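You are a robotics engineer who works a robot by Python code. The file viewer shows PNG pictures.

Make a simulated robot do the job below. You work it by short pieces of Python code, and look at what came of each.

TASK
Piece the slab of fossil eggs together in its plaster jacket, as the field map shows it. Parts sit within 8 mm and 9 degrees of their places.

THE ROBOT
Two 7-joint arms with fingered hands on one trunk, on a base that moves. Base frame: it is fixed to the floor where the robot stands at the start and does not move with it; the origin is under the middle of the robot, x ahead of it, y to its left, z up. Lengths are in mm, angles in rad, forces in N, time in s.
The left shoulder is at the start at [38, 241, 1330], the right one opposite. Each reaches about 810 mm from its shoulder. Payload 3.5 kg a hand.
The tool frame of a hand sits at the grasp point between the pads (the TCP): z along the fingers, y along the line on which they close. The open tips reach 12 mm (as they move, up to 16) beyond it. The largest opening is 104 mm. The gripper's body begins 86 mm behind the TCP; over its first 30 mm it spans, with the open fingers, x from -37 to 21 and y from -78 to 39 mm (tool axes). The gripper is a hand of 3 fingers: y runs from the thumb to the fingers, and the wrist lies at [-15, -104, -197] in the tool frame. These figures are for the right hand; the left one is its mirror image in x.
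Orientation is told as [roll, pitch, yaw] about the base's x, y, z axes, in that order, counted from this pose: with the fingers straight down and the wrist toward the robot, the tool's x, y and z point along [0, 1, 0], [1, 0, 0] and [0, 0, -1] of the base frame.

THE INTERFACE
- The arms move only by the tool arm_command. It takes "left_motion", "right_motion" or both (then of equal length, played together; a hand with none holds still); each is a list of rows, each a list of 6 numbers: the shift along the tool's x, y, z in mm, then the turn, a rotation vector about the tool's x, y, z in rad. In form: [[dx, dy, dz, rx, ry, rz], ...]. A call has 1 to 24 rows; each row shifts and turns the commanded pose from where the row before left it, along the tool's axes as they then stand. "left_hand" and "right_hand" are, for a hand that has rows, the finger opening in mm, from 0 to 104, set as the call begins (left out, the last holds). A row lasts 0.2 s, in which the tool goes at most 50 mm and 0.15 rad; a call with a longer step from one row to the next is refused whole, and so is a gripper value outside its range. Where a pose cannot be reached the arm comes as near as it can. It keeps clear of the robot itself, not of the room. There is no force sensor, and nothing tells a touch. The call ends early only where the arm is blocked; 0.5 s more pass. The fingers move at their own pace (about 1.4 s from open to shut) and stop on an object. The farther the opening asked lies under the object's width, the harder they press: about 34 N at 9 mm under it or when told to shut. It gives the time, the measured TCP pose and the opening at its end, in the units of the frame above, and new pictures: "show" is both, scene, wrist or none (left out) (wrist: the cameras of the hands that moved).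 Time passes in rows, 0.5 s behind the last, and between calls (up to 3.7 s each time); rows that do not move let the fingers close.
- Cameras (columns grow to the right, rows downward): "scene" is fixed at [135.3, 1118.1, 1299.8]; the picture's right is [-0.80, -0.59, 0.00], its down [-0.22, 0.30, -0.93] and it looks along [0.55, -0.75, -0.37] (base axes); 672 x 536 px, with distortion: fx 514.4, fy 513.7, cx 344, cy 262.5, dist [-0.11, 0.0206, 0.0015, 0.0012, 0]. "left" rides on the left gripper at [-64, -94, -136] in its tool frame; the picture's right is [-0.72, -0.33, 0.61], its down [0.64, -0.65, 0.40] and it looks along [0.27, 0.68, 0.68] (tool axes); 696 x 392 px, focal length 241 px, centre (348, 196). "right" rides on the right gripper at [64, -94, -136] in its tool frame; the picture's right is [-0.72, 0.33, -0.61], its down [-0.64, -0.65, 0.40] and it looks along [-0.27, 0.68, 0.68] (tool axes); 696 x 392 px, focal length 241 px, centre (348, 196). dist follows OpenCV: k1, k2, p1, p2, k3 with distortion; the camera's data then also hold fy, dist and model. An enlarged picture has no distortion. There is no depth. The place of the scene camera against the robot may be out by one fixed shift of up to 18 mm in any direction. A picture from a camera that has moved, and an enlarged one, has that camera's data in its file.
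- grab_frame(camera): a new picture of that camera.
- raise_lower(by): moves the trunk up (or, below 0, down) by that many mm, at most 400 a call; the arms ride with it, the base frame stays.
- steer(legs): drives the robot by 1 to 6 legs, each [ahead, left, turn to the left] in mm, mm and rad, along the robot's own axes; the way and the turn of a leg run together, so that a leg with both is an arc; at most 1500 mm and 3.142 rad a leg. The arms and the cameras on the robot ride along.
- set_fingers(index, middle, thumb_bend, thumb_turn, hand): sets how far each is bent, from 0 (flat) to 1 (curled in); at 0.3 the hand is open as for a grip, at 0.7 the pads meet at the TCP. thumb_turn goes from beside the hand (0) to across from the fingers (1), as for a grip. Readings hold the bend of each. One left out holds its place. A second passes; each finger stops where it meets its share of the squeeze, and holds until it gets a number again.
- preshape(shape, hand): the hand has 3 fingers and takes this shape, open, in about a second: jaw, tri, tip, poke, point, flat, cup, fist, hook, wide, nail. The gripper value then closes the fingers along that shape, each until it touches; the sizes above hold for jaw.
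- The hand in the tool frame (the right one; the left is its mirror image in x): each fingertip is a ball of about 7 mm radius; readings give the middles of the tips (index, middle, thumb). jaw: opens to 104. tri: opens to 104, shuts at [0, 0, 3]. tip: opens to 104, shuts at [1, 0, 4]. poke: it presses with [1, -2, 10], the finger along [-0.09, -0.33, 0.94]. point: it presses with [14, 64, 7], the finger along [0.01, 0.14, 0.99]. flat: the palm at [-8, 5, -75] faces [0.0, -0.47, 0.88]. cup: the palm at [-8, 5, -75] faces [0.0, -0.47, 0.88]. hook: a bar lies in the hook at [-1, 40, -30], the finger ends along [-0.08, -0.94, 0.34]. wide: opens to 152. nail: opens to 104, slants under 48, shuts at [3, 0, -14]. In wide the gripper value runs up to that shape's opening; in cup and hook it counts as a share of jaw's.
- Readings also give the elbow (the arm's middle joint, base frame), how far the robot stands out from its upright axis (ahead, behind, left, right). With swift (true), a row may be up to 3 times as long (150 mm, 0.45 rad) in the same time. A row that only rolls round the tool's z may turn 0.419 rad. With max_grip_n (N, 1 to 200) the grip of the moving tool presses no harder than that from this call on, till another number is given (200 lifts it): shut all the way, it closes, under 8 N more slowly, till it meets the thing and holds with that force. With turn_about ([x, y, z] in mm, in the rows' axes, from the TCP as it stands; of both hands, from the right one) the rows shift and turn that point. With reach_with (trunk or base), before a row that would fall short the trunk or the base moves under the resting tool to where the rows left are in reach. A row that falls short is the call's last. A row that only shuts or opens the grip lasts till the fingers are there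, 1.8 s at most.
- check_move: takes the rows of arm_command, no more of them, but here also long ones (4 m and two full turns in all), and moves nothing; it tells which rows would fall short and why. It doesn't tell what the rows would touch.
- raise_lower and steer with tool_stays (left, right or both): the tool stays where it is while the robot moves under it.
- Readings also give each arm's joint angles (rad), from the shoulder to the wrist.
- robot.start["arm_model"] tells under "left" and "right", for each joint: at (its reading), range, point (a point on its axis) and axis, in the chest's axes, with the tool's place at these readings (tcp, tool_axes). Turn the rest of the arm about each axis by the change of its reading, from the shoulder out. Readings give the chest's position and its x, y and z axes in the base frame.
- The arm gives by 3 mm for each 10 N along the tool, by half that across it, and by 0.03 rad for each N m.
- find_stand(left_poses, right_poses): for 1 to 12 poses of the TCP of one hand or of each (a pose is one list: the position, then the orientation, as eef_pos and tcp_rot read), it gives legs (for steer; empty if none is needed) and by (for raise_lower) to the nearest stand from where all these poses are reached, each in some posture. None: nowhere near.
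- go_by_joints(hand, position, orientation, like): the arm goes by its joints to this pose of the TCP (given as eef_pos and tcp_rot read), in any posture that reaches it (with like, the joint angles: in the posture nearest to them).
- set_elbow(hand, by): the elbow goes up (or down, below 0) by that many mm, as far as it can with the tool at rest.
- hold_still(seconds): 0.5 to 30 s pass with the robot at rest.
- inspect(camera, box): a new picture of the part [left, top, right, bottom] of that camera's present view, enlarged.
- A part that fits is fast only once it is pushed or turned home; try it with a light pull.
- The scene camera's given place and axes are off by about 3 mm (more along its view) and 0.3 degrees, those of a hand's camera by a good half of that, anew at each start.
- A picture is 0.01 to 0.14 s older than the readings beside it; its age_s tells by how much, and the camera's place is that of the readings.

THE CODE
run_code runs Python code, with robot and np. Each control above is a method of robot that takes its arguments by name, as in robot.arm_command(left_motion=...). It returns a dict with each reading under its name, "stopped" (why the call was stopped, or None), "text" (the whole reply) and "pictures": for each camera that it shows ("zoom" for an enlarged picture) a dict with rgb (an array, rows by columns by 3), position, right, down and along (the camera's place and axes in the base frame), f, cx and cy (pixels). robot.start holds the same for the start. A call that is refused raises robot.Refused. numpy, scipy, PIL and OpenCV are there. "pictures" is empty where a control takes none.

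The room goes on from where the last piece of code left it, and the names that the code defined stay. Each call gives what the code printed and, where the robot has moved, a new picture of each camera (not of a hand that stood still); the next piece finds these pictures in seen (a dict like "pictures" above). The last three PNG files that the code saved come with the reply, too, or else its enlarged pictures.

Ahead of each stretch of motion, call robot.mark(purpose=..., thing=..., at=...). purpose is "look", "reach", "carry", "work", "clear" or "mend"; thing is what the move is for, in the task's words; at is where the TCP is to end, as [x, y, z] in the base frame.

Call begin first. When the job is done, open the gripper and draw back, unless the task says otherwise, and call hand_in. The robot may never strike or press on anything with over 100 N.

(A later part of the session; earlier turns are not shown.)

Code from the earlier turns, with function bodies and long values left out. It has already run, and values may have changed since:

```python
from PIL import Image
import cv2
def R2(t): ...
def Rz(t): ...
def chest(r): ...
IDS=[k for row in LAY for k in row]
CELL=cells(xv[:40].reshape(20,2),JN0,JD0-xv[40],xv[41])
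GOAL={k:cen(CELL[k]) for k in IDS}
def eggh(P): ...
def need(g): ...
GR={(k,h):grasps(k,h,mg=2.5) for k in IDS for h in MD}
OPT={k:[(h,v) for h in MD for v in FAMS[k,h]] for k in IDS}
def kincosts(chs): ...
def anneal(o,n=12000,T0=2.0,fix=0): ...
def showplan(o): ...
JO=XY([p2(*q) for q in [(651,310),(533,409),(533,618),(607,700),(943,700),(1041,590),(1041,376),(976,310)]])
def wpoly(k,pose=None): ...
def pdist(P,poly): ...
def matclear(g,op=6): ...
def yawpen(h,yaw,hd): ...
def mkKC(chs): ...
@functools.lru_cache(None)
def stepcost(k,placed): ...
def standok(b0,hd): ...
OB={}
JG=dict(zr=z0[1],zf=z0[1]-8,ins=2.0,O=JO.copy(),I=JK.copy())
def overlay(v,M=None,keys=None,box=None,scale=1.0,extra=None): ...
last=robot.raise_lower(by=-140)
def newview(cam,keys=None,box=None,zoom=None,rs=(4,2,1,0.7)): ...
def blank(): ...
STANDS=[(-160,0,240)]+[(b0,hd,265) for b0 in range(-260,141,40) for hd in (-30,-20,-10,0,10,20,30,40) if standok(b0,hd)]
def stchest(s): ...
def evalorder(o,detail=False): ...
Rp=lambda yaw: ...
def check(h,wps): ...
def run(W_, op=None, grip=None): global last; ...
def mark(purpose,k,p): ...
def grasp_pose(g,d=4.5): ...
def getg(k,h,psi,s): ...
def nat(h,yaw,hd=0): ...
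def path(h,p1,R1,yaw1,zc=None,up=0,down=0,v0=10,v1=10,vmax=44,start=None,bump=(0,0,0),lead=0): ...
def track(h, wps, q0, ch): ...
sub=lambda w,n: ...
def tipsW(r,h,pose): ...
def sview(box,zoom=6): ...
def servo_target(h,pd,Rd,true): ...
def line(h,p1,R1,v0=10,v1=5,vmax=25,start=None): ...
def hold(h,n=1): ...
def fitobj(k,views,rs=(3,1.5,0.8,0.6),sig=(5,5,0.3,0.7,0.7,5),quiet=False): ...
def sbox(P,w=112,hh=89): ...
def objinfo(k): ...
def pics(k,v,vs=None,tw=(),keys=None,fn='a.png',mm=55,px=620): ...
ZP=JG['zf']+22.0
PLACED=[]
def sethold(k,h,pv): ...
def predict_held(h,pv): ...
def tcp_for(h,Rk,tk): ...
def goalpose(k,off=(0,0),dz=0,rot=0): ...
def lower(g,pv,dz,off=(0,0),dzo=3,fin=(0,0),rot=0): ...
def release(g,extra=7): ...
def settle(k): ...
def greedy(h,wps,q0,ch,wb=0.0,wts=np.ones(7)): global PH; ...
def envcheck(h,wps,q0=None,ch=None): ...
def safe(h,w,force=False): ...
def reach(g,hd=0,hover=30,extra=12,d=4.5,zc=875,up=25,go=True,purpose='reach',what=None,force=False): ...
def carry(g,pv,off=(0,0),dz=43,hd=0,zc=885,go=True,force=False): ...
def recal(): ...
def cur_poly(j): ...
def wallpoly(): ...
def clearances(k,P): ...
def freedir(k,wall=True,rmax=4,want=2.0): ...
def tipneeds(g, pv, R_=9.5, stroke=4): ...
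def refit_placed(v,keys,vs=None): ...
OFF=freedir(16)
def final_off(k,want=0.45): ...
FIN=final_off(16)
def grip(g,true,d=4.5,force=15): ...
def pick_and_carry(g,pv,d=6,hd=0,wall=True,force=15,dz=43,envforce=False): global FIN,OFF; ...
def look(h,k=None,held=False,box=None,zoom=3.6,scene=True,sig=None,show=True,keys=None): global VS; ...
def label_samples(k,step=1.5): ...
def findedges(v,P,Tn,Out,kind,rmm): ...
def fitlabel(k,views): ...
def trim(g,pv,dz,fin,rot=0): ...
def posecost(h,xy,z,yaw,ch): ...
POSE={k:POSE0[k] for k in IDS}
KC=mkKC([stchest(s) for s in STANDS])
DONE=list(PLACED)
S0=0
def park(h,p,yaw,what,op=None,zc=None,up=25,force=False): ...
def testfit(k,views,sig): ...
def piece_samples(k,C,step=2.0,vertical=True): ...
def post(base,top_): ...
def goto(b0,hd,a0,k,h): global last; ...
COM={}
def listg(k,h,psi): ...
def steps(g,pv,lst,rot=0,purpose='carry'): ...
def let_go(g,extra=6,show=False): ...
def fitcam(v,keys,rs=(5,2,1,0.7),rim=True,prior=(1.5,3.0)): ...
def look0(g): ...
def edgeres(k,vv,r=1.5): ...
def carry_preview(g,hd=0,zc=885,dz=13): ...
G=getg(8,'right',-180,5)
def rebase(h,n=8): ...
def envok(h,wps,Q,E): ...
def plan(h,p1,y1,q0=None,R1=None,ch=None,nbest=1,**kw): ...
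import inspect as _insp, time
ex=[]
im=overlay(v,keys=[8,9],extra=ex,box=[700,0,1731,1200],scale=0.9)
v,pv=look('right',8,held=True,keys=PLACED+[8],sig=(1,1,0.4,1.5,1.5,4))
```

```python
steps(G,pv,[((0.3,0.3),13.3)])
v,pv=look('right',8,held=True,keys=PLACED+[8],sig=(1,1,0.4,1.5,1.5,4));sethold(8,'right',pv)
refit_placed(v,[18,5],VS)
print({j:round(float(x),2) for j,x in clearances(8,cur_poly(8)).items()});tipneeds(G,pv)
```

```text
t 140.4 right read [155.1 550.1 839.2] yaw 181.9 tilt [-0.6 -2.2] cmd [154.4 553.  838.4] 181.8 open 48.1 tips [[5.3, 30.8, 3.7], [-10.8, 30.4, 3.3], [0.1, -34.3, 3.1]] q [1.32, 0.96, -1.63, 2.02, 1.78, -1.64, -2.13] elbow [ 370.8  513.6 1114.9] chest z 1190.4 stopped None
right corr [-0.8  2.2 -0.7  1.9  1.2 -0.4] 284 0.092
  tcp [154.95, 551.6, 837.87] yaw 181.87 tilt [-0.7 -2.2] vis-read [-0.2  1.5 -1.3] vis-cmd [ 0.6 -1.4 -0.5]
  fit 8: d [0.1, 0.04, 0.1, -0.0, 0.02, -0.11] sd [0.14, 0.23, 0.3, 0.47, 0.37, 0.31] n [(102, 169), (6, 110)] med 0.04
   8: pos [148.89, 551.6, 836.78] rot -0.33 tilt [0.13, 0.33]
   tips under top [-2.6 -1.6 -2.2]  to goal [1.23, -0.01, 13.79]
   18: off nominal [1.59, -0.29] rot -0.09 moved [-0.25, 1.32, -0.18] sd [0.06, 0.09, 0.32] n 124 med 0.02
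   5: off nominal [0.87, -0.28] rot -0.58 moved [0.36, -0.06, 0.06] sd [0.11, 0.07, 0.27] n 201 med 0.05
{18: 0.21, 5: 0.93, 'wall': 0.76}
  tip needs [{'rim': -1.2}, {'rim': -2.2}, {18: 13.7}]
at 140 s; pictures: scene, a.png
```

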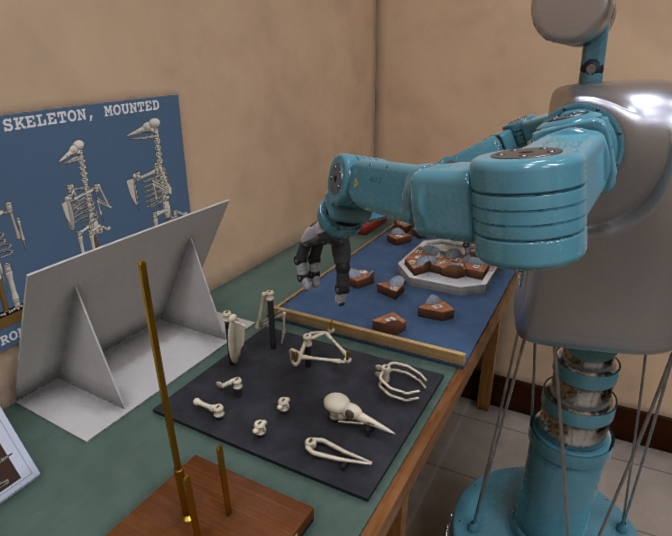

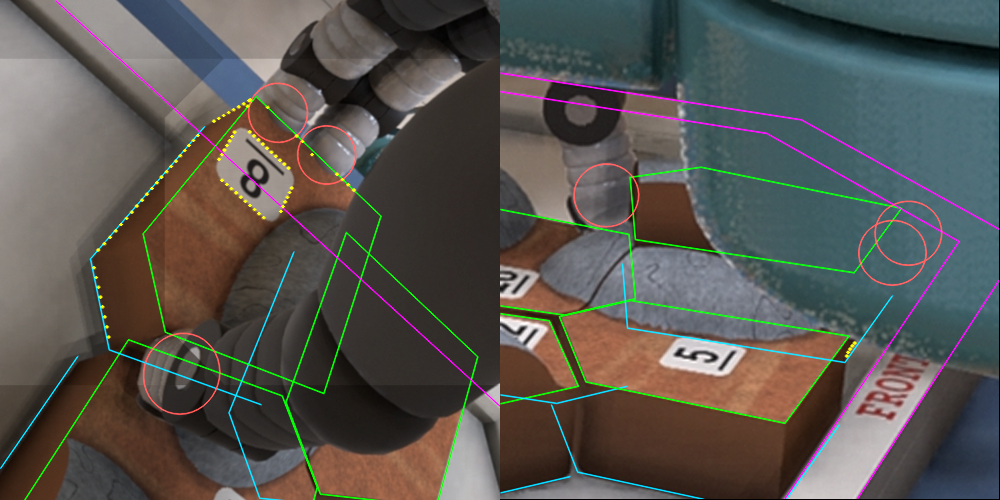

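```python
ok,v,pv=let_go(G,5,show=True);print(ok,PLACED)
if ok: refit_placed(v,[18,5],VS)
```

```text
t 141.6 right read [155.2 550.5 839.6] yaw 181.9 tilt [-0.5 -2.2] cmd [154.4 553.  838.4] 181.8 open 61.4 tips [[6.2, 36.4, 4.0], [-11.2, 37.3, 3.6], [0.3, -39.4, 3.4]] q [1.32, 0.96, -1.63, 2.02, 1.78, -1.64, -2.13] elbow [ 370.8  513.6 1114.9] chest z 1190.4 stopped None
right corr [-1.2  2.3 -0.6  2.8 -0.5 -0.4] 310 0.073
  tcp [154.83, 552.17, 838.13] yaw 181.87 tilt [-0.5 -2.1] vis-read [-0.4  1.7 -1.5] vis-cmd [ 0.5 -0.9 -0.2]
  fit 8: d [0.01, 0.74, -0.86, -0.24, -0.18, 0.8] sd [3.0, 0.23, 0.34, 0.67, 1.19, 0.99] n [(37, 163), (26, 107)] med 0.05
   8: pos [148.9, 552.34, 822.13] rot 0.47 tilt [-0.18, 0.24]
   tips under top [11.9 13.  12.4]  to goal [1.24, 0.72, -0.86]
   8: off nominal [1.23, 1.27] rot 0.49 moved [-0.01, 0.55, 0.02] sd [0.7, 0.11, 0.44] n 54 med 0.07
True [13, 17, 16, 11, 12, 18, 5, 19, 8]
   18: off nominal [1.51, -0.05] rot -0.14 moved [-0.08, 0.24, -0.05] sd [0.07, 0.1, 0.36] n 119 med 0.02
   5: off nominal [0.82, -0.33] rot -0.61 moved [-0.05, -0.05, -0.03] sd [0.12, 0.07, 0.3] n 191 med 0.07
at 142 s; pictures: scene, right, a.png
```

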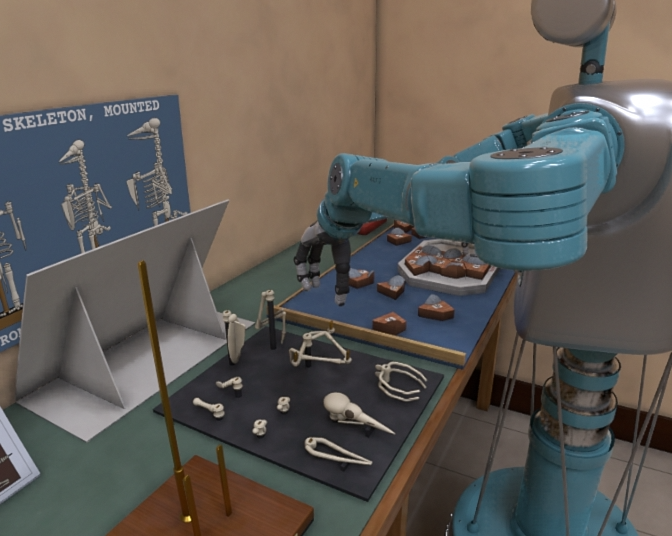

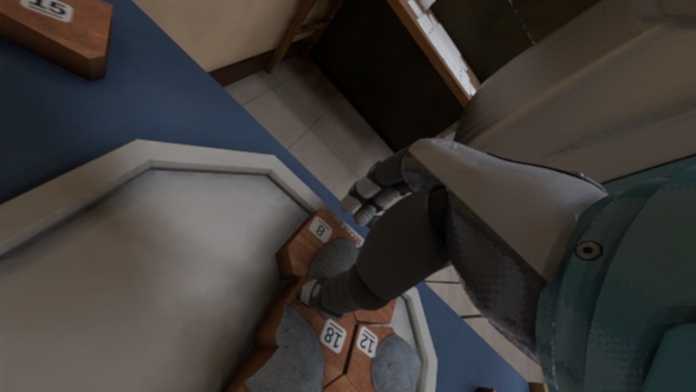

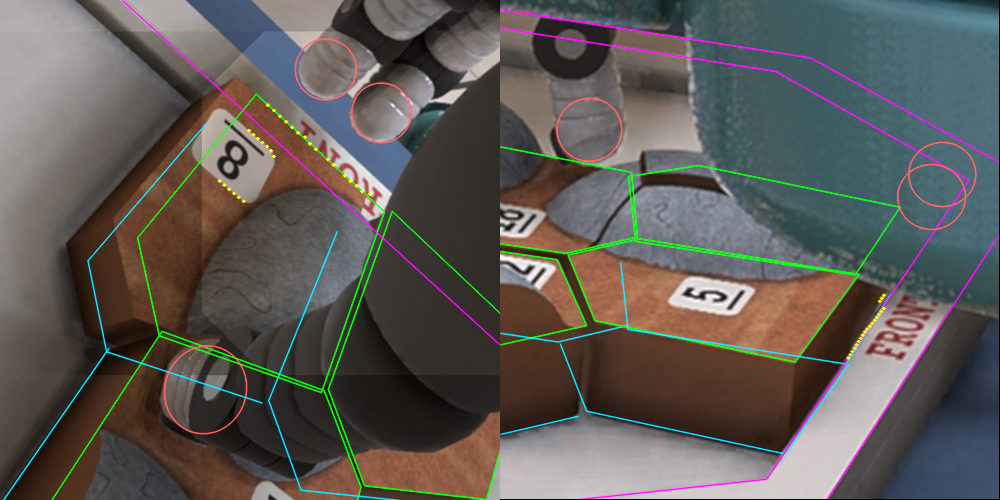

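```python
R0,t0=OB[8];res=[]
for dx in (2,4,6,8,10):
    OB[8]=(R0,t0+[dx,0,0]);o=fitobj(8,[v],sig=(3,3,1.5,2,2,5),quiet=True);R,t=OB[8];res.append((o[2],OB[8]));print(dx,objinfo(8),np.round(t-np.r_[GOAL[8],ZP],2),o[2],round(o[3],3))
OB[8]=max(res,key=lambda x:x[0] if np.isscalar(x[0]) else x[0])[1];pics(8,v,VS,keys=PLACED,px=600)
```

```text
2 8: pos [155.35, 552.84, 822.81] rot 0.64 tilt [-0.04, -0.05] [ 7.7  1.2 -0.2] 141 0.033
4 8: pos [155.36, 552.85, 822.83] rot 0.64 tilt [-0.04, -0.06] [ 7.7  1.2 -0.2] 141 0.034
6 8: pos [155.37, 552.86, 822.85] rot 0.64 tilt [-0.04, -0.07] [ 7.7  1.2 -0.1] 141 0.034
8 8: pos [155.38, 552.88, 822.88] rot 0.63 tilt [-0.03, -0.08] [ 7.7  1.3 -0.1] 142 0.035
10 8: pos [155.38, 552.9, 822.9] rot 0.63 tilt [-0.03, -0.09] [ 7.7  1.3 -0.1] 141 0.034
at 142 s; pictures: a.png
```

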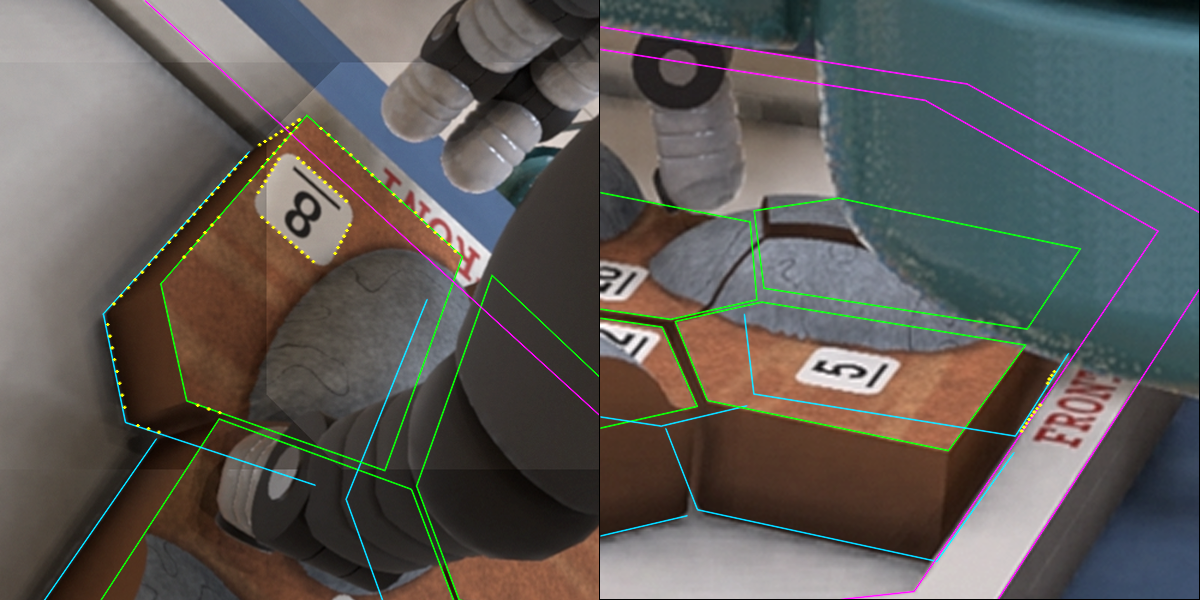

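```python
settle(8);refit_placed(v,[8],VS);blank()
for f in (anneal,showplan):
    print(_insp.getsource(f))
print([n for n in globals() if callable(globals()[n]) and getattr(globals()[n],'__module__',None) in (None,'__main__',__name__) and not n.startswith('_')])
print(STANDS,S0,DONE)
```

```text
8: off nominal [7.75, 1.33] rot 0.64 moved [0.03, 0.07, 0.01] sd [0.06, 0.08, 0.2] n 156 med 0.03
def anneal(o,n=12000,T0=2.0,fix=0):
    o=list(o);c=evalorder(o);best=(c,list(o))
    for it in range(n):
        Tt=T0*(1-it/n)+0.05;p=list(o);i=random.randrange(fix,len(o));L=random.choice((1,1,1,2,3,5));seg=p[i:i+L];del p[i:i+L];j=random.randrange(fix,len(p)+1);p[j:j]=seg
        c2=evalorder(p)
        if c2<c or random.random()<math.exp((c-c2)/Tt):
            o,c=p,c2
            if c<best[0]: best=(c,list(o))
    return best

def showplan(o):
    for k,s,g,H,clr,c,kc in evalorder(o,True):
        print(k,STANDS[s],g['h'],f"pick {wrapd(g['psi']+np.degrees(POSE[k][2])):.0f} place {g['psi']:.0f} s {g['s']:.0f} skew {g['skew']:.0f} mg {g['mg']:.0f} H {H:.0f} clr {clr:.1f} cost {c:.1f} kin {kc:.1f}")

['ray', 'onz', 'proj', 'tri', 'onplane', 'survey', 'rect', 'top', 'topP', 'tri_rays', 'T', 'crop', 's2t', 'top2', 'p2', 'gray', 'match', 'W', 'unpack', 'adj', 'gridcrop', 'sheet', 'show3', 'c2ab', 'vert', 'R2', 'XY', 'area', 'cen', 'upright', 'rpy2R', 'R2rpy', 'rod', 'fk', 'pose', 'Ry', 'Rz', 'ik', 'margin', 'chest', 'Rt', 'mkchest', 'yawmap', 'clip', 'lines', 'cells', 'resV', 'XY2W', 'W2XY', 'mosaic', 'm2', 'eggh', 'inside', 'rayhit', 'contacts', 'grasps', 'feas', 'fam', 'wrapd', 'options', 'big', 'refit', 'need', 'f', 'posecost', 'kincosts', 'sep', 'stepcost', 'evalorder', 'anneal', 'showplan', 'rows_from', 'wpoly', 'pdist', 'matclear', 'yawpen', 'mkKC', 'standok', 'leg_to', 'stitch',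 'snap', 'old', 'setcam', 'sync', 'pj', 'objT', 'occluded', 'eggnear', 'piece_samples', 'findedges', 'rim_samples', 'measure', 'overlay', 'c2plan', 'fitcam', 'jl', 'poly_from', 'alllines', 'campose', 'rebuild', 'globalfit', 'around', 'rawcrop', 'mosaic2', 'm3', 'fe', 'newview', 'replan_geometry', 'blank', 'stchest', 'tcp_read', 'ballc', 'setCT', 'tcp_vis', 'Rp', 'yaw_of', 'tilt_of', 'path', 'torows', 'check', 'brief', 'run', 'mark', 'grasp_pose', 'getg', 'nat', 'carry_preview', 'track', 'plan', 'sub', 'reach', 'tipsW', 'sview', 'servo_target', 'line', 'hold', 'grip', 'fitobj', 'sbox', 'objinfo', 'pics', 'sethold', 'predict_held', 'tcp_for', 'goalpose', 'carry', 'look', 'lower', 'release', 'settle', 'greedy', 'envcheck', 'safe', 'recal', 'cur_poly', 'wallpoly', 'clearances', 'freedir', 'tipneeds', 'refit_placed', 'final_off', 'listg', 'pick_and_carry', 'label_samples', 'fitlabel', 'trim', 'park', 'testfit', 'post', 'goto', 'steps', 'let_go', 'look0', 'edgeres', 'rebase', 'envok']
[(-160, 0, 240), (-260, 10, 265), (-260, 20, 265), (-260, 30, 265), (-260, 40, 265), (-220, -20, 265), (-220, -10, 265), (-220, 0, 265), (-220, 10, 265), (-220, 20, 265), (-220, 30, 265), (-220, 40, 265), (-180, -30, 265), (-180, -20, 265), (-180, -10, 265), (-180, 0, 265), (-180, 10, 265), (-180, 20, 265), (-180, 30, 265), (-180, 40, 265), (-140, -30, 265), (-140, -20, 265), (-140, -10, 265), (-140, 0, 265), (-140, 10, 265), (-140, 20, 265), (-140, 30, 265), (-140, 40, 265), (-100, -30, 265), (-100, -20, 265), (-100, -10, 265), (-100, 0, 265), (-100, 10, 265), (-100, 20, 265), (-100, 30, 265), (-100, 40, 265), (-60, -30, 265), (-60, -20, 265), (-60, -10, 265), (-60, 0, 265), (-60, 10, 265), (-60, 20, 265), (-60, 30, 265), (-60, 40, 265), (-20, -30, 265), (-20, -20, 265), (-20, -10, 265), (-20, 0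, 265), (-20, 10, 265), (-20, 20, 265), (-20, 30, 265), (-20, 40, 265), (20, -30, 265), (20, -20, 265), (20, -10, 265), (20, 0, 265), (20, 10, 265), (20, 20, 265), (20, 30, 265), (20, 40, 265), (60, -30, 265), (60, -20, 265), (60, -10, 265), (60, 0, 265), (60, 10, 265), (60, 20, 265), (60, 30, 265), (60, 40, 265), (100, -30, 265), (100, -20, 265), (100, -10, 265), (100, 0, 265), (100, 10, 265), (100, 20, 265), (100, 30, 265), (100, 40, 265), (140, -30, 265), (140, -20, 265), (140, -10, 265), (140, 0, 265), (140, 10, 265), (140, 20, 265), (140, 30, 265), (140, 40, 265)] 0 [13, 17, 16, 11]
at 142 s; pictures: none, as the robot has not moved
```

```python
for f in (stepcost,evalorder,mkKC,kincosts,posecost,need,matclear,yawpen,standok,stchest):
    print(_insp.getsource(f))
print(type(KC),len(KC))
for k in IDS:
    if k not in PLACED:
        P=cur_poly(k);print(k,np.round(P.min(0)).tolist(),np.round(P.max(0)).tolist())
```

```text
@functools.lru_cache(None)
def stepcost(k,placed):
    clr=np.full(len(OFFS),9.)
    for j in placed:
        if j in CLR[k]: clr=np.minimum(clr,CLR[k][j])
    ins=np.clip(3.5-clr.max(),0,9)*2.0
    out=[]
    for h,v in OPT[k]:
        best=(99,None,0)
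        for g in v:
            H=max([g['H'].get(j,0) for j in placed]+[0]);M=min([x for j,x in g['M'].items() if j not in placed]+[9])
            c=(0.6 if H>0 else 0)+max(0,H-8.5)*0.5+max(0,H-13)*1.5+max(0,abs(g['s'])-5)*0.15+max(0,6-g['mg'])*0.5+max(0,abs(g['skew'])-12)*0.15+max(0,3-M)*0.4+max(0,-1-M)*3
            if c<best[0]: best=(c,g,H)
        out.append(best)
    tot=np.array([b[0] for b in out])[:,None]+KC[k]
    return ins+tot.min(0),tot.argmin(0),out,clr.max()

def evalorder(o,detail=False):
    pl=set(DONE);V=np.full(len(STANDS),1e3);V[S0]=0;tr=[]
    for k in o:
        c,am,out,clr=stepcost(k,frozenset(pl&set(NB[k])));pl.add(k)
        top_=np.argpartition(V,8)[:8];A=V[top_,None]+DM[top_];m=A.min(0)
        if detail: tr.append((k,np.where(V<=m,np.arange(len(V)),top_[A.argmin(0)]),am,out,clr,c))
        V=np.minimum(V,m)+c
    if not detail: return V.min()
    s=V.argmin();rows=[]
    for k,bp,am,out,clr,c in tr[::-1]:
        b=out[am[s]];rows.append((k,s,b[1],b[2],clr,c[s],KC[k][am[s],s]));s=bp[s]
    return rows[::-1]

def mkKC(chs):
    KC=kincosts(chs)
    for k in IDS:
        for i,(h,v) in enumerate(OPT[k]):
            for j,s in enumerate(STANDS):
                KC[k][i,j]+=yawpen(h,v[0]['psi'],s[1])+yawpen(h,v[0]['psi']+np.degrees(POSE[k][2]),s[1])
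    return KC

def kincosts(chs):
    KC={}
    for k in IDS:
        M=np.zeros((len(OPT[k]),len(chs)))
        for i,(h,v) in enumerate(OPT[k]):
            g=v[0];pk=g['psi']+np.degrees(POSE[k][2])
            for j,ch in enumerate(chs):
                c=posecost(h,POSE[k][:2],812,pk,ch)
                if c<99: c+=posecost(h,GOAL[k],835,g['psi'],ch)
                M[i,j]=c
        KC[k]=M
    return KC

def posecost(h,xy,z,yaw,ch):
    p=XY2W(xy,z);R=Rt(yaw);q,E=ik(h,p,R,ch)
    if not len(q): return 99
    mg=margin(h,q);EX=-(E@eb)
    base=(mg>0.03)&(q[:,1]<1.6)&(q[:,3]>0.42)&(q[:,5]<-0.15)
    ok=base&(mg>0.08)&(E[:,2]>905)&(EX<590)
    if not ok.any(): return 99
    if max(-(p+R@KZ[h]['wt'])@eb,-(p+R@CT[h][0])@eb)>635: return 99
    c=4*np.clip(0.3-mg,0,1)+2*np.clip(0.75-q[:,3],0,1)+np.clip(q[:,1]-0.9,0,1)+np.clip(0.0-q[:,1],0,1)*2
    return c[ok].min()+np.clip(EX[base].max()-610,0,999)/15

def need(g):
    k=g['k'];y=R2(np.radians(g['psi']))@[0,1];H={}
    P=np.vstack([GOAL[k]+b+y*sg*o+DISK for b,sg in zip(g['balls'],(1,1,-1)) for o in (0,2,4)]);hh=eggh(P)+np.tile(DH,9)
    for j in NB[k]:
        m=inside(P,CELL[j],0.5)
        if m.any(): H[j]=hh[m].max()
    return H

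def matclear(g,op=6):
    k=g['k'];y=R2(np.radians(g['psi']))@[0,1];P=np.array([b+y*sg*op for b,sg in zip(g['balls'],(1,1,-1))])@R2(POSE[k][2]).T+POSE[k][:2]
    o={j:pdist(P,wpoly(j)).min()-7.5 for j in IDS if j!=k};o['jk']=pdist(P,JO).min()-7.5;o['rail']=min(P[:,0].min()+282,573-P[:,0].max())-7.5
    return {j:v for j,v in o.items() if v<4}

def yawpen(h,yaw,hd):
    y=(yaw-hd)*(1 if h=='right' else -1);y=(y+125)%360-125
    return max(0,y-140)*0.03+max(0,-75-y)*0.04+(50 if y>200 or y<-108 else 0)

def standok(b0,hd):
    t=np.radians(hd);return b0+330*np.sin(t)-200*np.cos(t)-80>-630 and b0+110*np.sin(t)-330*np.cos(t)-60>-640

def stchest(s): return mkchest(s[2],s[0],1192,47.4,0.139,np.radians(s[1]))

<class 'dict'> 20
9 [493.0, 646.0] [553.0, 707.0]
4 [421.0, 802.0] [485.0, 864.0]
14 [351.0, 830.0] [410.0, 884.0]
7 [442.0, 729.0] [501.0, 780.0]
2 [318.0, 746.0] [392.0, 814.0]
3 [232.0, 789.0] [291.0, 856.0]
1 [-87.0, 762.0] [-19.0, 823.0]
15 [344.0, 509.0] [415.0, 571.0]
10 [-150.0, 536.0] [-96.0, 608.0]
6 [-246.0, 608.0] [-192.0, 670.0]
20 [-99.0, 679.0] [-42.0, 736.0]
at 142 s; pictures: none, as the robot has not moved
```

```python
def drawstate(gs=(),fn='a.png',sc=4.0,box=(-40,490,350,830)):
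    Wd,Hh=int((box[2]-box[0])*sc),int((box[3]-box[1])*sc);im=np.full((Hh,Wd,3),245,np.uint8)
    tf=lambda P:np.round(np.c_[(np.atleast_2d(P)[:,0]-box[0])*sc,(box[3]-np.atleast_2d(P)[:,1])*sc]).astype(np.int32)
    for k in IDS:
        if k in PLACED: cv2.fillPoly(im,[tf(cur_poly(k))],(215,160,130))
    gx,gy=np.meshgrid(np.arange(Wd)/sc+box[0],box[3]-np.arange(Hh)/sc);E=eggh(np.c_[gx.ravel(),gy.ravel()]).reshape(Hh,Wd)
    im[E>0.2]=(im[E>0.2]*0.75).astype(np.uint8)
    for k in IDS:
        cv2.polylines(im,[tf(CELL[k])],True,(90,90,90),1,cv2.LINE_AA);cv2.putText(im,str(k),tuple(int(x) for x in tf(GOAL[k])[0]+[-10,-12]),0,0.8,(0,0,0),2)
        cv2.circle(im,tuple(int(x) for x in tf(GOAL[k]+COM[k][:2])[0]),3,(0,0,255),-1)
    for nm in 'OI': cv2.polylines(im,[tf(JG[nm])],True,(200,0,200),1,cv2.LINE_AA)
    for g in gs:
        for i,b in enumerate(g['balls']): cv2.circle(im,tuple(int(x) for x in tf(b+GOAL[g['k']])[0]),int(7*sc),(255,0,0) if i<2 else (0,140,0),2,cv2.LINE_AA)
    Image.fromarray(im).save(fn)
drawstate([getg(6,'left',-180,-5),getg(20,'left',-132,0),getg(1,'left',-85,3),getg(7,'right',-4,0),getg(15,'left',3,0),getg(2,'right',6,0),getg(10,'left',21,-3),getg(3,'right',-5,0),getg(9,'right',176,-6),getg(4,'right',89,3),getg(14,'right',90,9)],sc=3.2)
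```

```text
at 142 s; pictures: a.png
```

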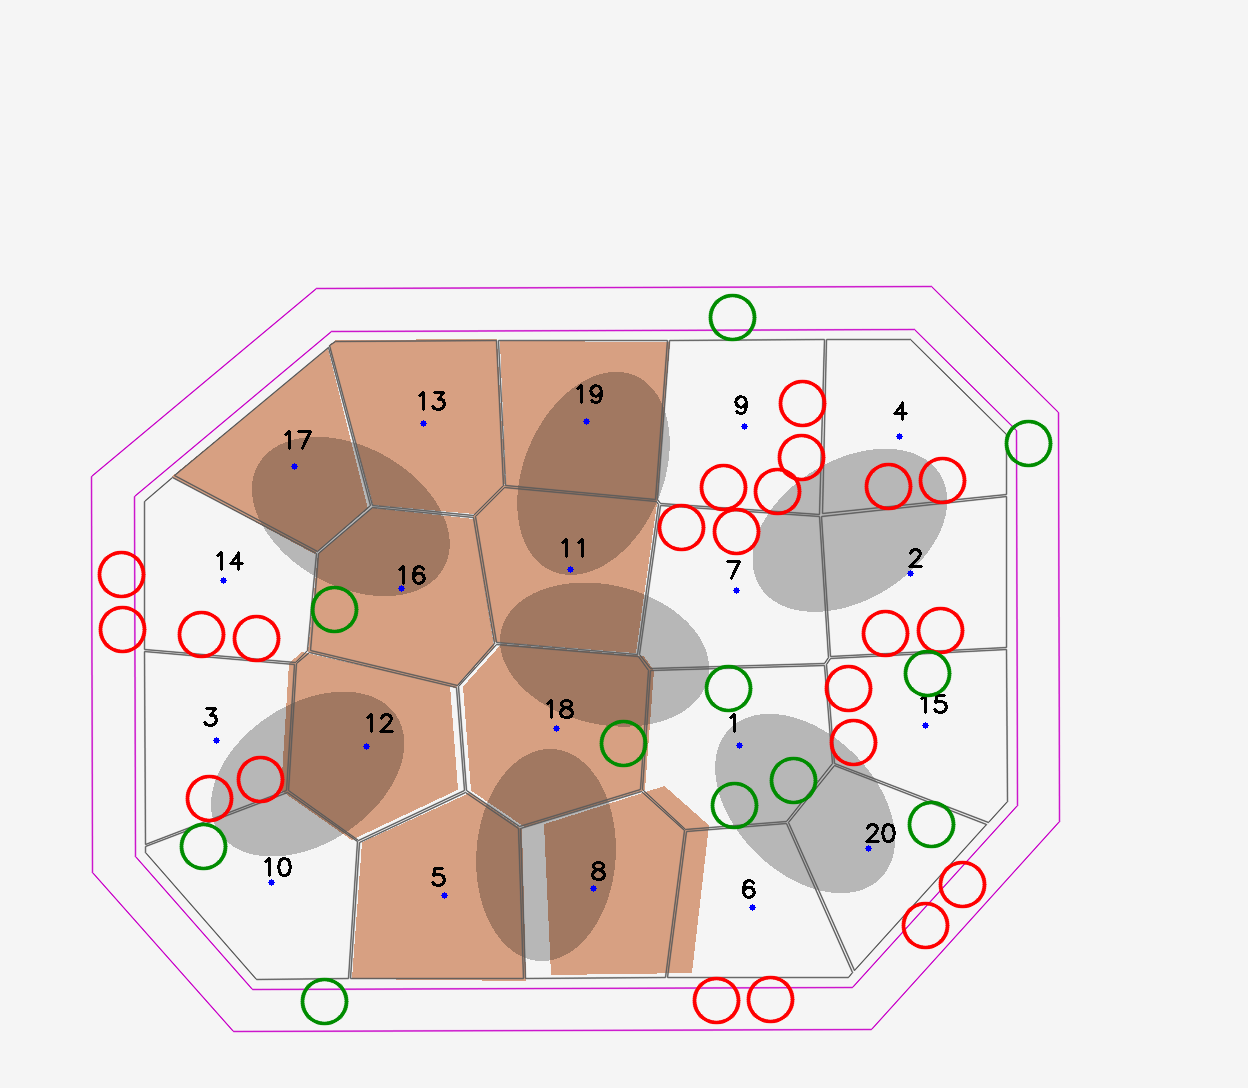

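```python
def matclear(g,op=6):
    k=g['k'];y=R2(np.radians(g['psi']))@[0,1];P=np.array([b+y*sg*op for b,sg in zip(g['balls'],(1,1,-1))])@R2(POSE[k][2]).T+POSE[k][:2]
    o={j:pdist(P,wpoly(j)).min()-7.5 for j in IDS if j!=k};o['jk']=pdist(P,JO).min()-7.5;o['rail']=min(P[:,0].min()+280.5,560.5-P[:,0].max())-11
    return {j:v for j,v in o.items() if v<4}
for k in IDS:
    if k in PLACED: continue
    for h in ('left','right'):
        for g in GR[k,h]: g['M']=matclear(g)
    for h,vv in OPT[k]:
        for g in vv: g['M']=matclear(g)
stepcost.cache_clear();DONE=list(PLACED);S0=STANDS.index((100,0,265))
orderA=[6,20,1,7,15,2,10,3,9,4,14];print(evalorder(orderA));showplan(orderA)
import random
outs=[]
for seed in range(4):
    random.seed(seed);o=list(orderA);random.shuffle(o);c,o=anneal(o,6000);outs.append((c,o));print(c,o)
outs.sort();showplan(outs[0][1])
```

```text
29.4202045336143
6 (-220, 0, 265) left pick -25 place -180 s -5 skew 5 mg 15 H 0 clr 5.6 cost 1.2 kin 1.2
20 (-220, 0, 265) left pick 69 place -132 s -5 skew 3 mg 6 H 0 clr 5.6 cost 0.0 kin 0.0
1 (-220, 0, 265) left pick 69 place -85 s 3 skew -9 mg 6 H 10 clr 1.6 cost 5.0 kin 0.0
7 (-220, 0, 265) right pick 176 place -4 s -4 skew 6 mg 10 H 8 clr 3.7 cost 1.7 kin 1.1
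15 (-220, 0, 265) left pick -134 place 3 s -5 skew -24 mg 11 H 8 clr 3.6 cost 2.6 kin 0.2
2 (-220, 0, 265) right pick 147 place 6 s -5 skew -3 mg 14 H 8 clr 4.0 cost 1.3 kin 0.7
10 (-140, 30, 265) left pick -17 place 21 s -3 skew -21 mg 6 H 0 clr 4.8 cost 1.5 kin 0.2
3 (-140, 30, 265) right pick 58 place -5 s -1 skew 25 mg 12 H 8 clr 4.5 cost 3.0 kin 0.4
9 (-140, 30, 265) right pick 166 place 176 s -6 skew 4 mg 7 H 8 clr 3.6 cost 0.9 kin 0.2
4 (-140, 30, 265) right pick 161 place 89 s 3 skew 2 mg 3 H 9 clr 3.8 cost 2.5 kin 0.1
14 (-140, 30, 265) right pick 178 place 90 s 9 skew -5 mg 6 H 8 clr 1.5 cost 5.4 kin 0.2
29.420204533614303 [6, 20, 1, 7, 15, 2, 9, 10, 4, 3, 14]
29.4202045336143 [6, 20, 1, 7, 15, 2, 10, 3, 14, 9, 4]
29.4202045336143 [6, 20, 1, 7, 15, 2, 10, 3, 14, 9, 4]
29.4202045336143 [6, 20, 1, 7, 15, 2, 10, 3, 14, 9, 4]
6 (-220, 0, 265) left pick -25 place -180 s -5 skew 5 mg 15 H 0 clr 5.6 cost 1.2 kin 1.2
20 (-220, 0, 265) left pick 69 place -132 s -5 skew 3 mg 6 H 0 clr 5.6 cost 0.0 kin 0.0
1 (-220, 0, 265) left pick 69 place -85 s 3 skew -9 mg 6 H 10 clr 1.6 cost 5.0 kin 0.0
7 (-220, 0, 265) right pick 176 place -4 s -4 skew 6 mg 10 H 8 clr 3.7 cost 1.7 kin 1.1
15 (-220, 0, 265) left pick -134 place 3 s -5 skew -24 mg 11 H 8 clr 3.6 cost 2.6 kin 0.2
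2 (-220, 0, 265) right pick 147 place 6 s -5 skew -3 mg 14 H 8 clr 4.0 cost 1.3 kin 0.7
10 (-140, 30, 265) left pick -17 place 21 s -3 skew -21 mg 6 H 0 clr 4.8 cost 1.5 kin 0.2
3 (-140, 30, 265) right pick 58 place -5 s -1 skew 25 mg 12 H 8 clr 4.5 cost 3.0 kin 0.4
14 (-140, 30, 265) right pick 178 place 90 s 9 skew -5 mg 6 H 8 clr 1.5 cost 5.4 kin 0.2
9 (-140, 30, 265) right pick 166 place 176 s -6 skew 4 mg 7 H 8 clr 3.6 cost 0.9 kin 0.2
4 (-140, 30, 265) right pick 161 place 89 s 3 skew 2 mg 3 H 9 clr 3.8 cost 2.5 kin 0.1
at 142 s; pictures: none, as the robot has not moved
```

```python
g7=getg(7,'right',-4,-2);listg(7,'right',-4);p7,y7=grasp_pose(g7);print(p7,y7)
for P,yw in (((p7[0]-320,p7[1],885),176),((120,740,885),176),((100,700,885),176),((60,700,885),176),((120,740,885),150)):
    w,q=plan('right',np.array(P,float),yw,zc=885,up=25,down=5,v1=16);Q,E=greedy('right',w,last['right_joint angles'],chest(last),0.1);print(P,yw,'elbow after',np.round(E[-1]+[320,0,0]),np.round(Q[-1],2),check('right',w))
print(last['stands out'])
```

```text
piece 7 psi -4 skew 6 w 48.8 s_com -0.5
   s -10 mg 3.6 H {} dist {} M {}
   s -8 mg 5.6 H {} dist {} M {}
   s -6 mg 7.6 H {} dist {} M {4: np.float64(3.8)}
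   s -4 mg 9.6 H {} dist {} M {4: np.float64(3.1)}
   s -2 mg 11.6 H {} dist {} M {4: np.float64(2.8)}
   s 0 mg 13.6 H {} dist {} M {4: np.float64(2.8)}
   s 2 mg 15.6 H {} dist {} M {4: np.float64(3.3)}
   s 4 mg 15.0 H {} dist {} M {}
   s 6 mg 13.0 H {} dist {} M {}
   s 8 mg 11.0 H {} dist {19: 12.4} M {}
   s 10 mg 9.0 H {} dist {11: 12.2, 19: 10.4} M {}
   s 12 mg 7.0 H {} dist {11: 10.6, 18: 11.6, 19: 8.4} M {}
   s 14 mg 5.0 H {19: 11} dist {11: 9.1, 18: 9.6, 19: 6.4} M {}
[469.6 754.8 808.3] -183.94888197223557
 plan right: cost 4.2 margin 0.09 bump 0,0 lead 0 rows 8
(np.float64(149.6152580745628), np.float64(754.770851834466), 885) 176 elbow after [ 576.  610. 1136.] [ 1.5  0.5 -1.6  1.   1.9 -1.9 -2.5] every row is in reach
 plan right: cost 3.7 margin 0.13 bump 30,0 lead 0 rows 8
(120, 740, 885) 176 elbow after [ 575.  610. 1134.] [ 1.5  0.5 -1.6  1.1  1.9 -1.9 -2.4] every row is in reach
 plan right: cost 2.9 margin 0.19 bump 0,0 lead 0 rows 7
(100, 700, 885) 176 elbow after [ 596.  599. 1129.] [ 1.5  0.6 -1.6  1.4  1.9 -1.8 -2.2] every row is in reach
 plan right: cost 3.2 margin 0.20 bump 0,0 lead 0 rows 7
(60, 700, 885) 176 elbow after [ 569.  611. 1125.] [ 1.5  0.5 -1.6  1.3  1.9 -1.8 -2.1] every row is in reach
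 plan right: cost 3.4 margin 0.29 bump 0,0 lead 0 rows 8
(120, 740, 885) 150 elbow after [ 607.  593. 1128.] [ 1.5  0.6 -1.5  1.2  2.  -1.7 -2. ] every row is in reach
[472.0, 240.0, 608.0, 536.0]
at 142 s; pictures: scene
```

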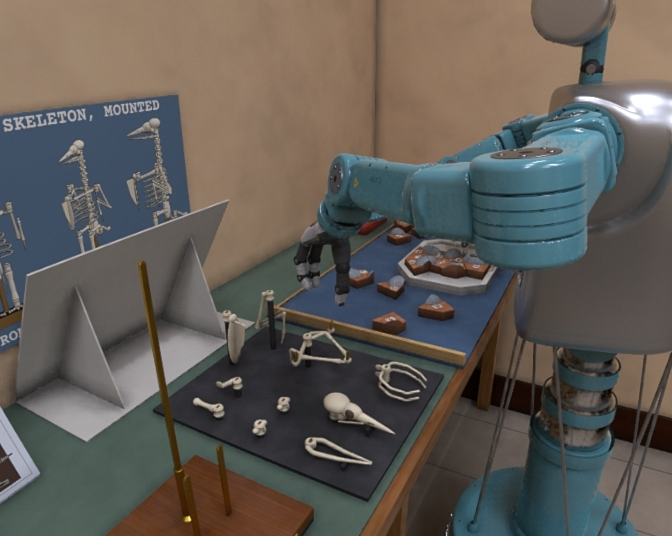

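```python
if park('right',(140,748,885),176,8,zc=885):
    v,pv=look('right',None);refit_placed(v,[8,18,5,12,11,19]);blank();print(last['stands out'])
    goto(-220,0,265,6,'left')
```

```text
plan right: cost 3.9 margin 0.11 bump 30,0 lead 0 rows 8
  env ok n 8/8 elbow X 258..375 zmin 1116 wrist/cam X 132..220 Ymax 853 minmargin 0.11 qend [1.53, 0.49, -1.61, 1.06, 1.89, -1.9, -2.46]
t 143.7 right read [139.8 745.6 886.6] yaw 176.2 tilt [-0.2  0.1] cmd [140. 748. 885.] 176.0 open 61.4 tips [[6.1, 38.2, 4.0], [-11.2, 37.3, 3.6], [0.3, -39.4, 3.4]] q [1.54, 0.49, -1.64, 1.06, 1.91, -1.89, -2.46] elbow [ 255.9  608.6 1136.4] chest z 1192.2 stopped None
right corr [-0.8  3.1 -0.4 -4.3 -1.9  0.2] 731 0.114
  tcp [139.12, 747.4, 885.32] yaw 176.11 tilt [-0.3  0.1] vis-read [-0.7  1.8 -1.3] vis-cmd [-0.9 -0.6  0.3]
   8: off nominal [7.72, 1.67] rot 0.62 moved [-0.03, 0.34, -0.02] sd [0.06, 0.12, 0.28] n 107 med 0.06
   18: off nominal [1.62, 0.12] rot -0.01 moved [0.11, 0.17, 0.13] sd [0.11, 0.2, 0.5] n 42 med 0.08
   5: off nominal [0.91, 0.06] rot -0.59 moved [0.08, 0.39, 0.01] sd [0.29, 0.16, 0.59] n 44 med 0.11
no edges for 12
   11: off nominal [-0.2, -0.12] rot -0.05 moved [0.49, -0.48, -0.04] sd [0.16, 0.58, 0.62] n 18 med 0.01
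   19: off nominal [0.98, -0.45] rot -0.56 moved [0.41, 0.07, 0.08] sd [0.07, 0.07, 0.2] n 166 med 0.06
[649.0, 240.0, 608.0, 423.0]
[1.5991576480778587, -321.5024476009603, 0.002575589228651809]
stopped None at [ 265.7 -219.7    0. ] 0.2535000640304728 stands out [649.0, 240.0, 608.0, 424.0]
t 146.0 left read [-111.8  666.5  955.5] yaw -25.2 tilt [-0.2 -0.1] cmd [-111.6  666.2  956.2] -25.2 open 59.5 tips [[-5.3, 36.6, 4.7], [10.8, 37.1, 4.6], [-0.7, -37.3, 2.7]] q [1.41, 1.63, -1.42, 2.31, 1.28, -0.82, 0.34] elbow [-321.2  344.  1192.7] chest z 1191.5 stopped None
t 146.0 right read [458.  749.3 885.4] yaw 176.2 tilt [-0.1  0.2] cmd [458.2 751.7 883.8] 176.1 open 61.4 tips [[6.1, 38.2, 4.0], [-11.2, 37.3, 3.6], [0.3, -39.4, 3.4]] q [1.54, 0.49, -1.64, 1.07, 1.9, -1.89, -2.46] elbow [ 575.5  610.7 1139. ] chest z 1191.5 stopped None
at 146 s; pictures: scene, right, left
```

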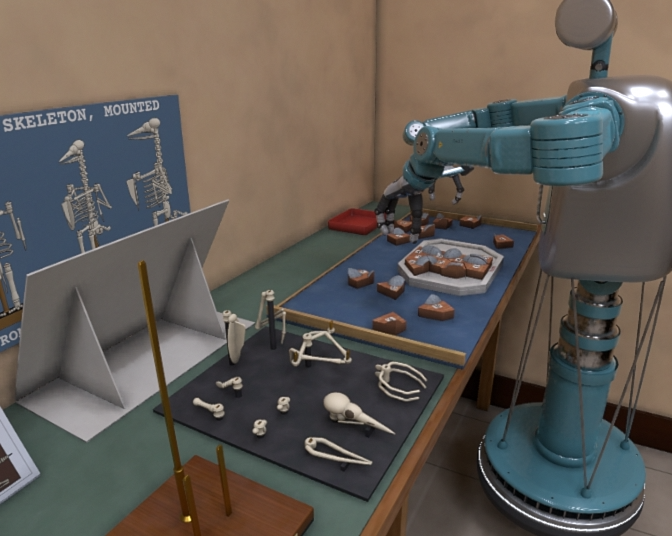

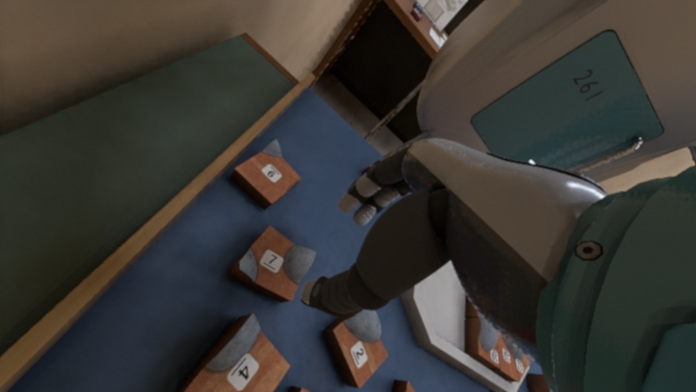

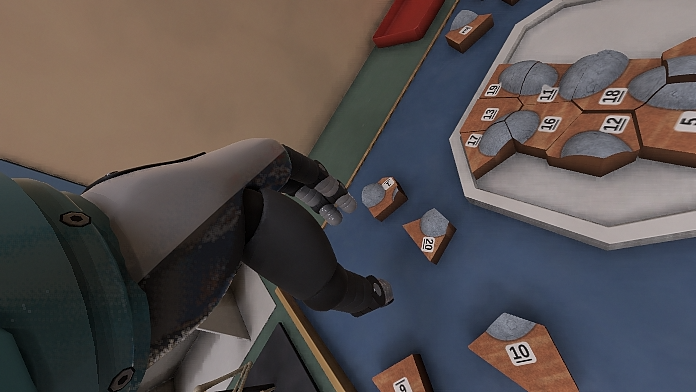

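```python
def refind(k,views,sig=(3,3,1.5,2,2,5)):
    R0,t0=OB[k];res=[]
    for d in ((0,0),(4,0),(-4,0),(0,4),(0,-4),(8,0),(-8,0),(0,8),(0,-8)):
        OB[k]=(R0,t0+[*d,0]);o=fitobj(k,views,sig=sig,quiet=True)
        if o is not None: res.append((o[2]*(1-min(o[3],0.5)),OB[k],o))
    b=max(res,key=lambda x:x[0]);OB[k]=b[1];print('  refind',objinfo(k),'to goal',np.round(OB[k][1]-np.r_[GOAL[k],ZP],2).tolist(),'n',b[2][2],'sd',np.round(b[2][1],2).tolist(),'med',round(b[2][3],3))
def let_go(g,extra=6,show=True):
    k,h=g['k'],g['h'];release(g,extra);R,t=OB[k];OB[k]=(Rz(np.array(np.arctan2(R[1,0],R[0,0]))),np.r_[t[:2],ZP]);o0=OB[k]
    v,pv=look(h,k,keys=PLACED+[k],sig=(3,3,1.5,2,2,5),show=False);OB[k]=o0;refind(k,[v,VS]);R,t=OB[k]
    ok=abs(t[2]-ZP)<0.9 and R[2,2]>np.cos(np.radians(1.8))
    if ok:
        OB[k]=(Rz(np.array(np.arctan2(R[1,0],R[0,0]))),np.r_[t[:2],ZP]);refit_placed(v,[k],VS)
    else: print('NOT FLAT?')
    pics(k,v,VS,tipsW(last,h,pv),keys=PLACED+[k],px=500)
    return ok,v,pv
listg(6,'left',-180);G=getg(6,'left',-180,-1);print(carry_preview(G))
```

```text
piece 6 psi -180 skew 5 w 47.1 s_com 0.4
   s -14 mg 6.0 H {} dist {8: 3.5} M {}
   s -12 mg 8.0 H {} dist {8: 4.9} M {}
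   s -10 mg 10.0 H {} dist {8: 6.4} M {}
   s -8 mg 12.0 H {} dist {8: 7.8} M {}
   s -6 mg 14.0 H {} dist {8: 9.4} M {}
   s -4 mg 14.8 H {} dist {8: 11.1} M {}
   s -2 mg 12.7 H {} dist {8: 12.9} M {}
   s 0 mg 10.7 H {} dist {} M {}
   s 2 mg 8.7 H {} dist {} M {}
   s 4 mg 6.7 H {} dist {} M {}
   s 6 mg 4.7 H {} dist {} M {}
   s 8 mg 2.7 H {} dist {} M {}
 plan left: cost 3.6 margin 0.21 bump 0,0 lead 0 rows 8
  env ok n 8/8 elbow X -324..-322 zmin 1183 wrist/cam X -283..-101 Ymax 576 minmargin 0.21 qend [1.2, 1.65, -1.76, 1.91, 1.61, -0.27, -0.34]
 plan left: cost 8.6 margin 0.29 bump 0,60 lead -0.7 rows 25
  env ok n 25/25 elbow X -324..-63 zmin 1090 wrist/cam X -283..208 Ymax 658 minmargin 0.29 qend [1.39, 0.23, -1.73, 1.73, 1.87, -1.44, -1.69]
pick [-225.   635.6  808.3] -24.9 place [193.5 548.3 835.5] -179.8 8 every row is in reach
True
at 146 s; pictures: scene
```

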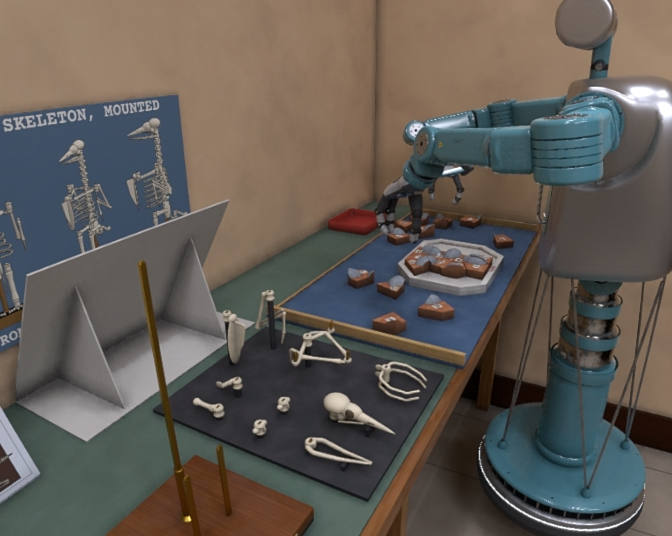

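```python
if reach(G): v,pv=look0(G);pics(6,v,None,tipsW(last,'left',pv),px=600)
```

```text
plan left: cost 3.3 margin 0.21 bump 0,0 lead 0 rows 7
  env ok n 7/7 elbow X -324..-322 zmin 1190 wrist/cam X -283..-101 Ymax 576 minmargin 0.21 qend [1.23, 1.72, -1.7, 1.97, 1.62, -0.36, -0.33]
t 147.9 left read [-225.7  635.3  837.3] yaw -25.2 tilt [-0.2 -0.1] cmd [-225.   635.6  838.3] -24.9 open 59.2 tips [[-5.3, 36.6, 4.7], [10.8, 37.1, 4.6], [0.5, -37.1, 2.5]] q [1.19, 1.71, -1.66, 1.95, 1.66, -0.35, -0.37] elbow [-321.6  322.4 1194.5] chest z 1191.5 stopped None
left corr [-0.2 -0.2 -0.7 -2.  -0.7  0.3] 425 0.065
  tcp [-226.61, 637.72, 837.02] yaw -25.13 tilt [-0.2 -0.1] vis-read [-0.9  2.5 -0.3] vis-cmd [-1.6  2.1 -1.3]
  fit 6: d [-0.11, 0.07, -0.05, 0.01, 0.02, -0.13] sd [0.05, 0.08, 0.1, 0.09, 0.09, 0.17] n [(189, 208)] med 0.05
   label 6 [0.03, -0.39] 44 0.01
at 148 s; pictures: scene, left, a.png
```

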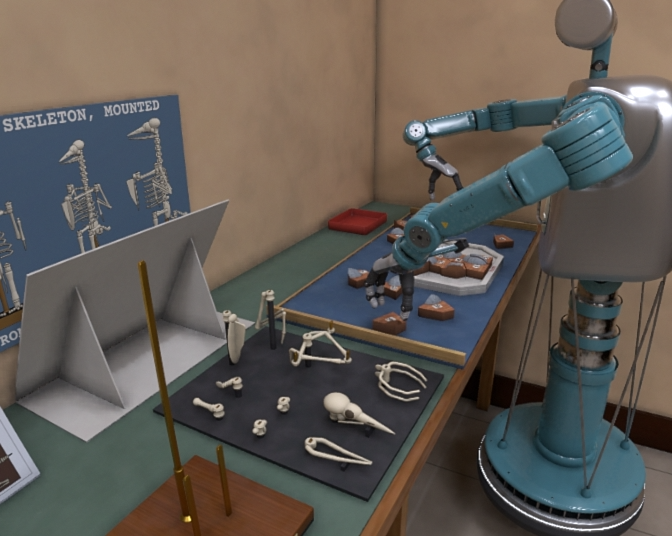

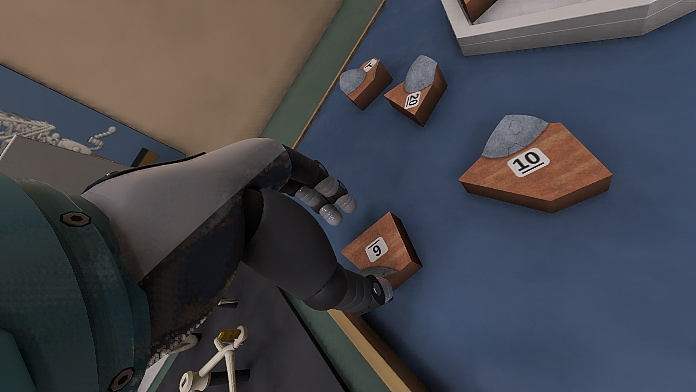

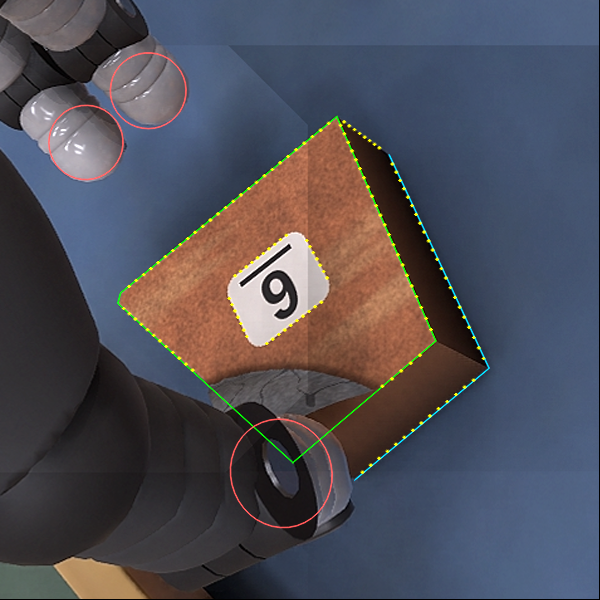

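```python
def pick_and_carry(g,pv,d=6,hd=0,wall=True,force=15,dz=43,envforce=False,off=None):
    global OFF,FIN
    h,k=g['h'],g['k'];grip(g,pv,d,force);v,pv=look(h,k);sethold(k,h,pv);OFF=freedir(k,wall) if off is None else np.array(off,float);FIN=final_off(k);tipneeds(g,pv)
    print('  clr at OFF',{j:round(float(x),2) for j,x in clearances(k,CELL[k]+OFF).items()})
    R,t=OB[k];dep=((tipsW(last,h,pv)-t)@R)[:,2]
    if abs(last[h+'_grip_width']-g['w']+6)>4 or dep.max()>-2.3 or R[2,2]<np.cos(np.radians(2.5)): print('CHECK GRIP');return v,pv
    if carry(g,pv,off=OFF,hd=hd,dz=dz,force=envforce): v,pv=look(h,k,held=True,keys=PLACED+[k],sig=(1.5,1.5,0.6,2,2,5));sethold(k,h,pv)
    return v,pv
v,pv=pick_and_carry(G,pv,d=5,off=(10.5,1.5))
```

```text
t 149.6 left read [-225.9  633.7  808.1] yaw -25.2 tilt [-0.2 -0.1] cmd [-223.5  633.5  809.1] -24.9 open 59.2 tips [[-5.3, 36.6, 4.7], [10.8, 37.1, 4.6], [0.5, -37.1, 2.5]] q [1.14, 1.66, -1.71, 1.9, 1.65, -0.26, -0.38] elbow [-322.5  330.9 1185.3] chest z 1191.5 stopped None
t 151.3 left read [-225.5  634.8  808.6] yaw -25.2 tilt [-0.2 -0.1] cmd [-223.5  633.5  809.1] -24.9 open 41.0 tips [[-5.2, 27.4, 3.7], [10.7, 27.0, 3.6], [-0.4, -29.2, 3.3]] q [1.14, 1.66, -1.71, 1.9, 1.64, -0.26, -0.38] elbow [-322.5  330.9 1185.3] chest z 1191.5 stopped None
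left corr [ 0.3 -0.  -0.2 -2.   1.2 -0.2] 242 0.051
  tcp [-225.5, 635.8, 808.05] yaw -25.17 tilt [-0.2  0.1] vis-read [-0.   1.  -0.5] vis-cmd [-2.   2.3 -1.1]
  fit 6: d [-0.55, -0.41, 0.3, -0.25, 0.3, 0.12] sd [0.06, 0.11, 0.12, 0.22, 0.22, 0.22] n [(158, 208), (90, 176)] med 0.03
   6: pos [-225.51, 637.89, 809.08] rot 154.88 tilt [0.32, 0.24]
   tips under top [-4.5 -4.4 -4.6]  to goal [-420.04, 92.04, -13.9]
  final offset [ 2. -2.] {8: -4.82, 'wall': -1.93}
  tip needs [{'rim': 0.7}, {'rim': 0.6}, {}]
  clr at OFF {8: 3.17, 'wall': -5.89}
 plan left: cost 8.3 margin 0.44 bump 30,0 lead 0 rows 24
  env ok n 24/24 elbow X -324..-55 zmin 1090 wrist/cam X -281..221 Ymax 682 minmargin 0.44 qend [1.38, 0.21, -1.63, 1.74, 1.89, -1.53, -1.63]
t 156.6 left read [203.5 549.2 865.2] yaw -180.2 tilt [-0.2  0.1] cmd [205.5 547.6 865.7] -180.0 open 40.6 tips [[-5.2, 27.4, 3.7], [10.7, 27.0, 3.6], [0.2, -28.3, 2.9]] q [1.42, 0.21, -1.67, 1.74, 1.92, -1.5, -1.65] elbow [ -54.7  625.4 1098. ] chest z 1191.3 stopped None
left corr [-2.6  1.9  0.8  1.5 -0.6 -0.5] 537 0.112
  tcp [204.5, 550.33, 865.34] yaw -180.08 tilt [-0.4  0.1] vis-read [1.  1.1 0.1] vis-cmd [-1.   2.7 -0.3]
  fit 6: d [0.39, 0.05, -0.19, 0.27, 0.33, -1.2] sd [0.07, 0.07, 0.09, 0.26, 0.22, 0.23] n [(141, 208), (93, 207)] med 0.03
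   6: pos [205.79, 548.49, 866.19] rot -1.23 tilt [0.08, -0.48]
   tips under top [-4.2 -4.  -4.2]  to goal [11.26, 2.64, 43.2]
at 157 s; pictures: scene, left, a.png
```

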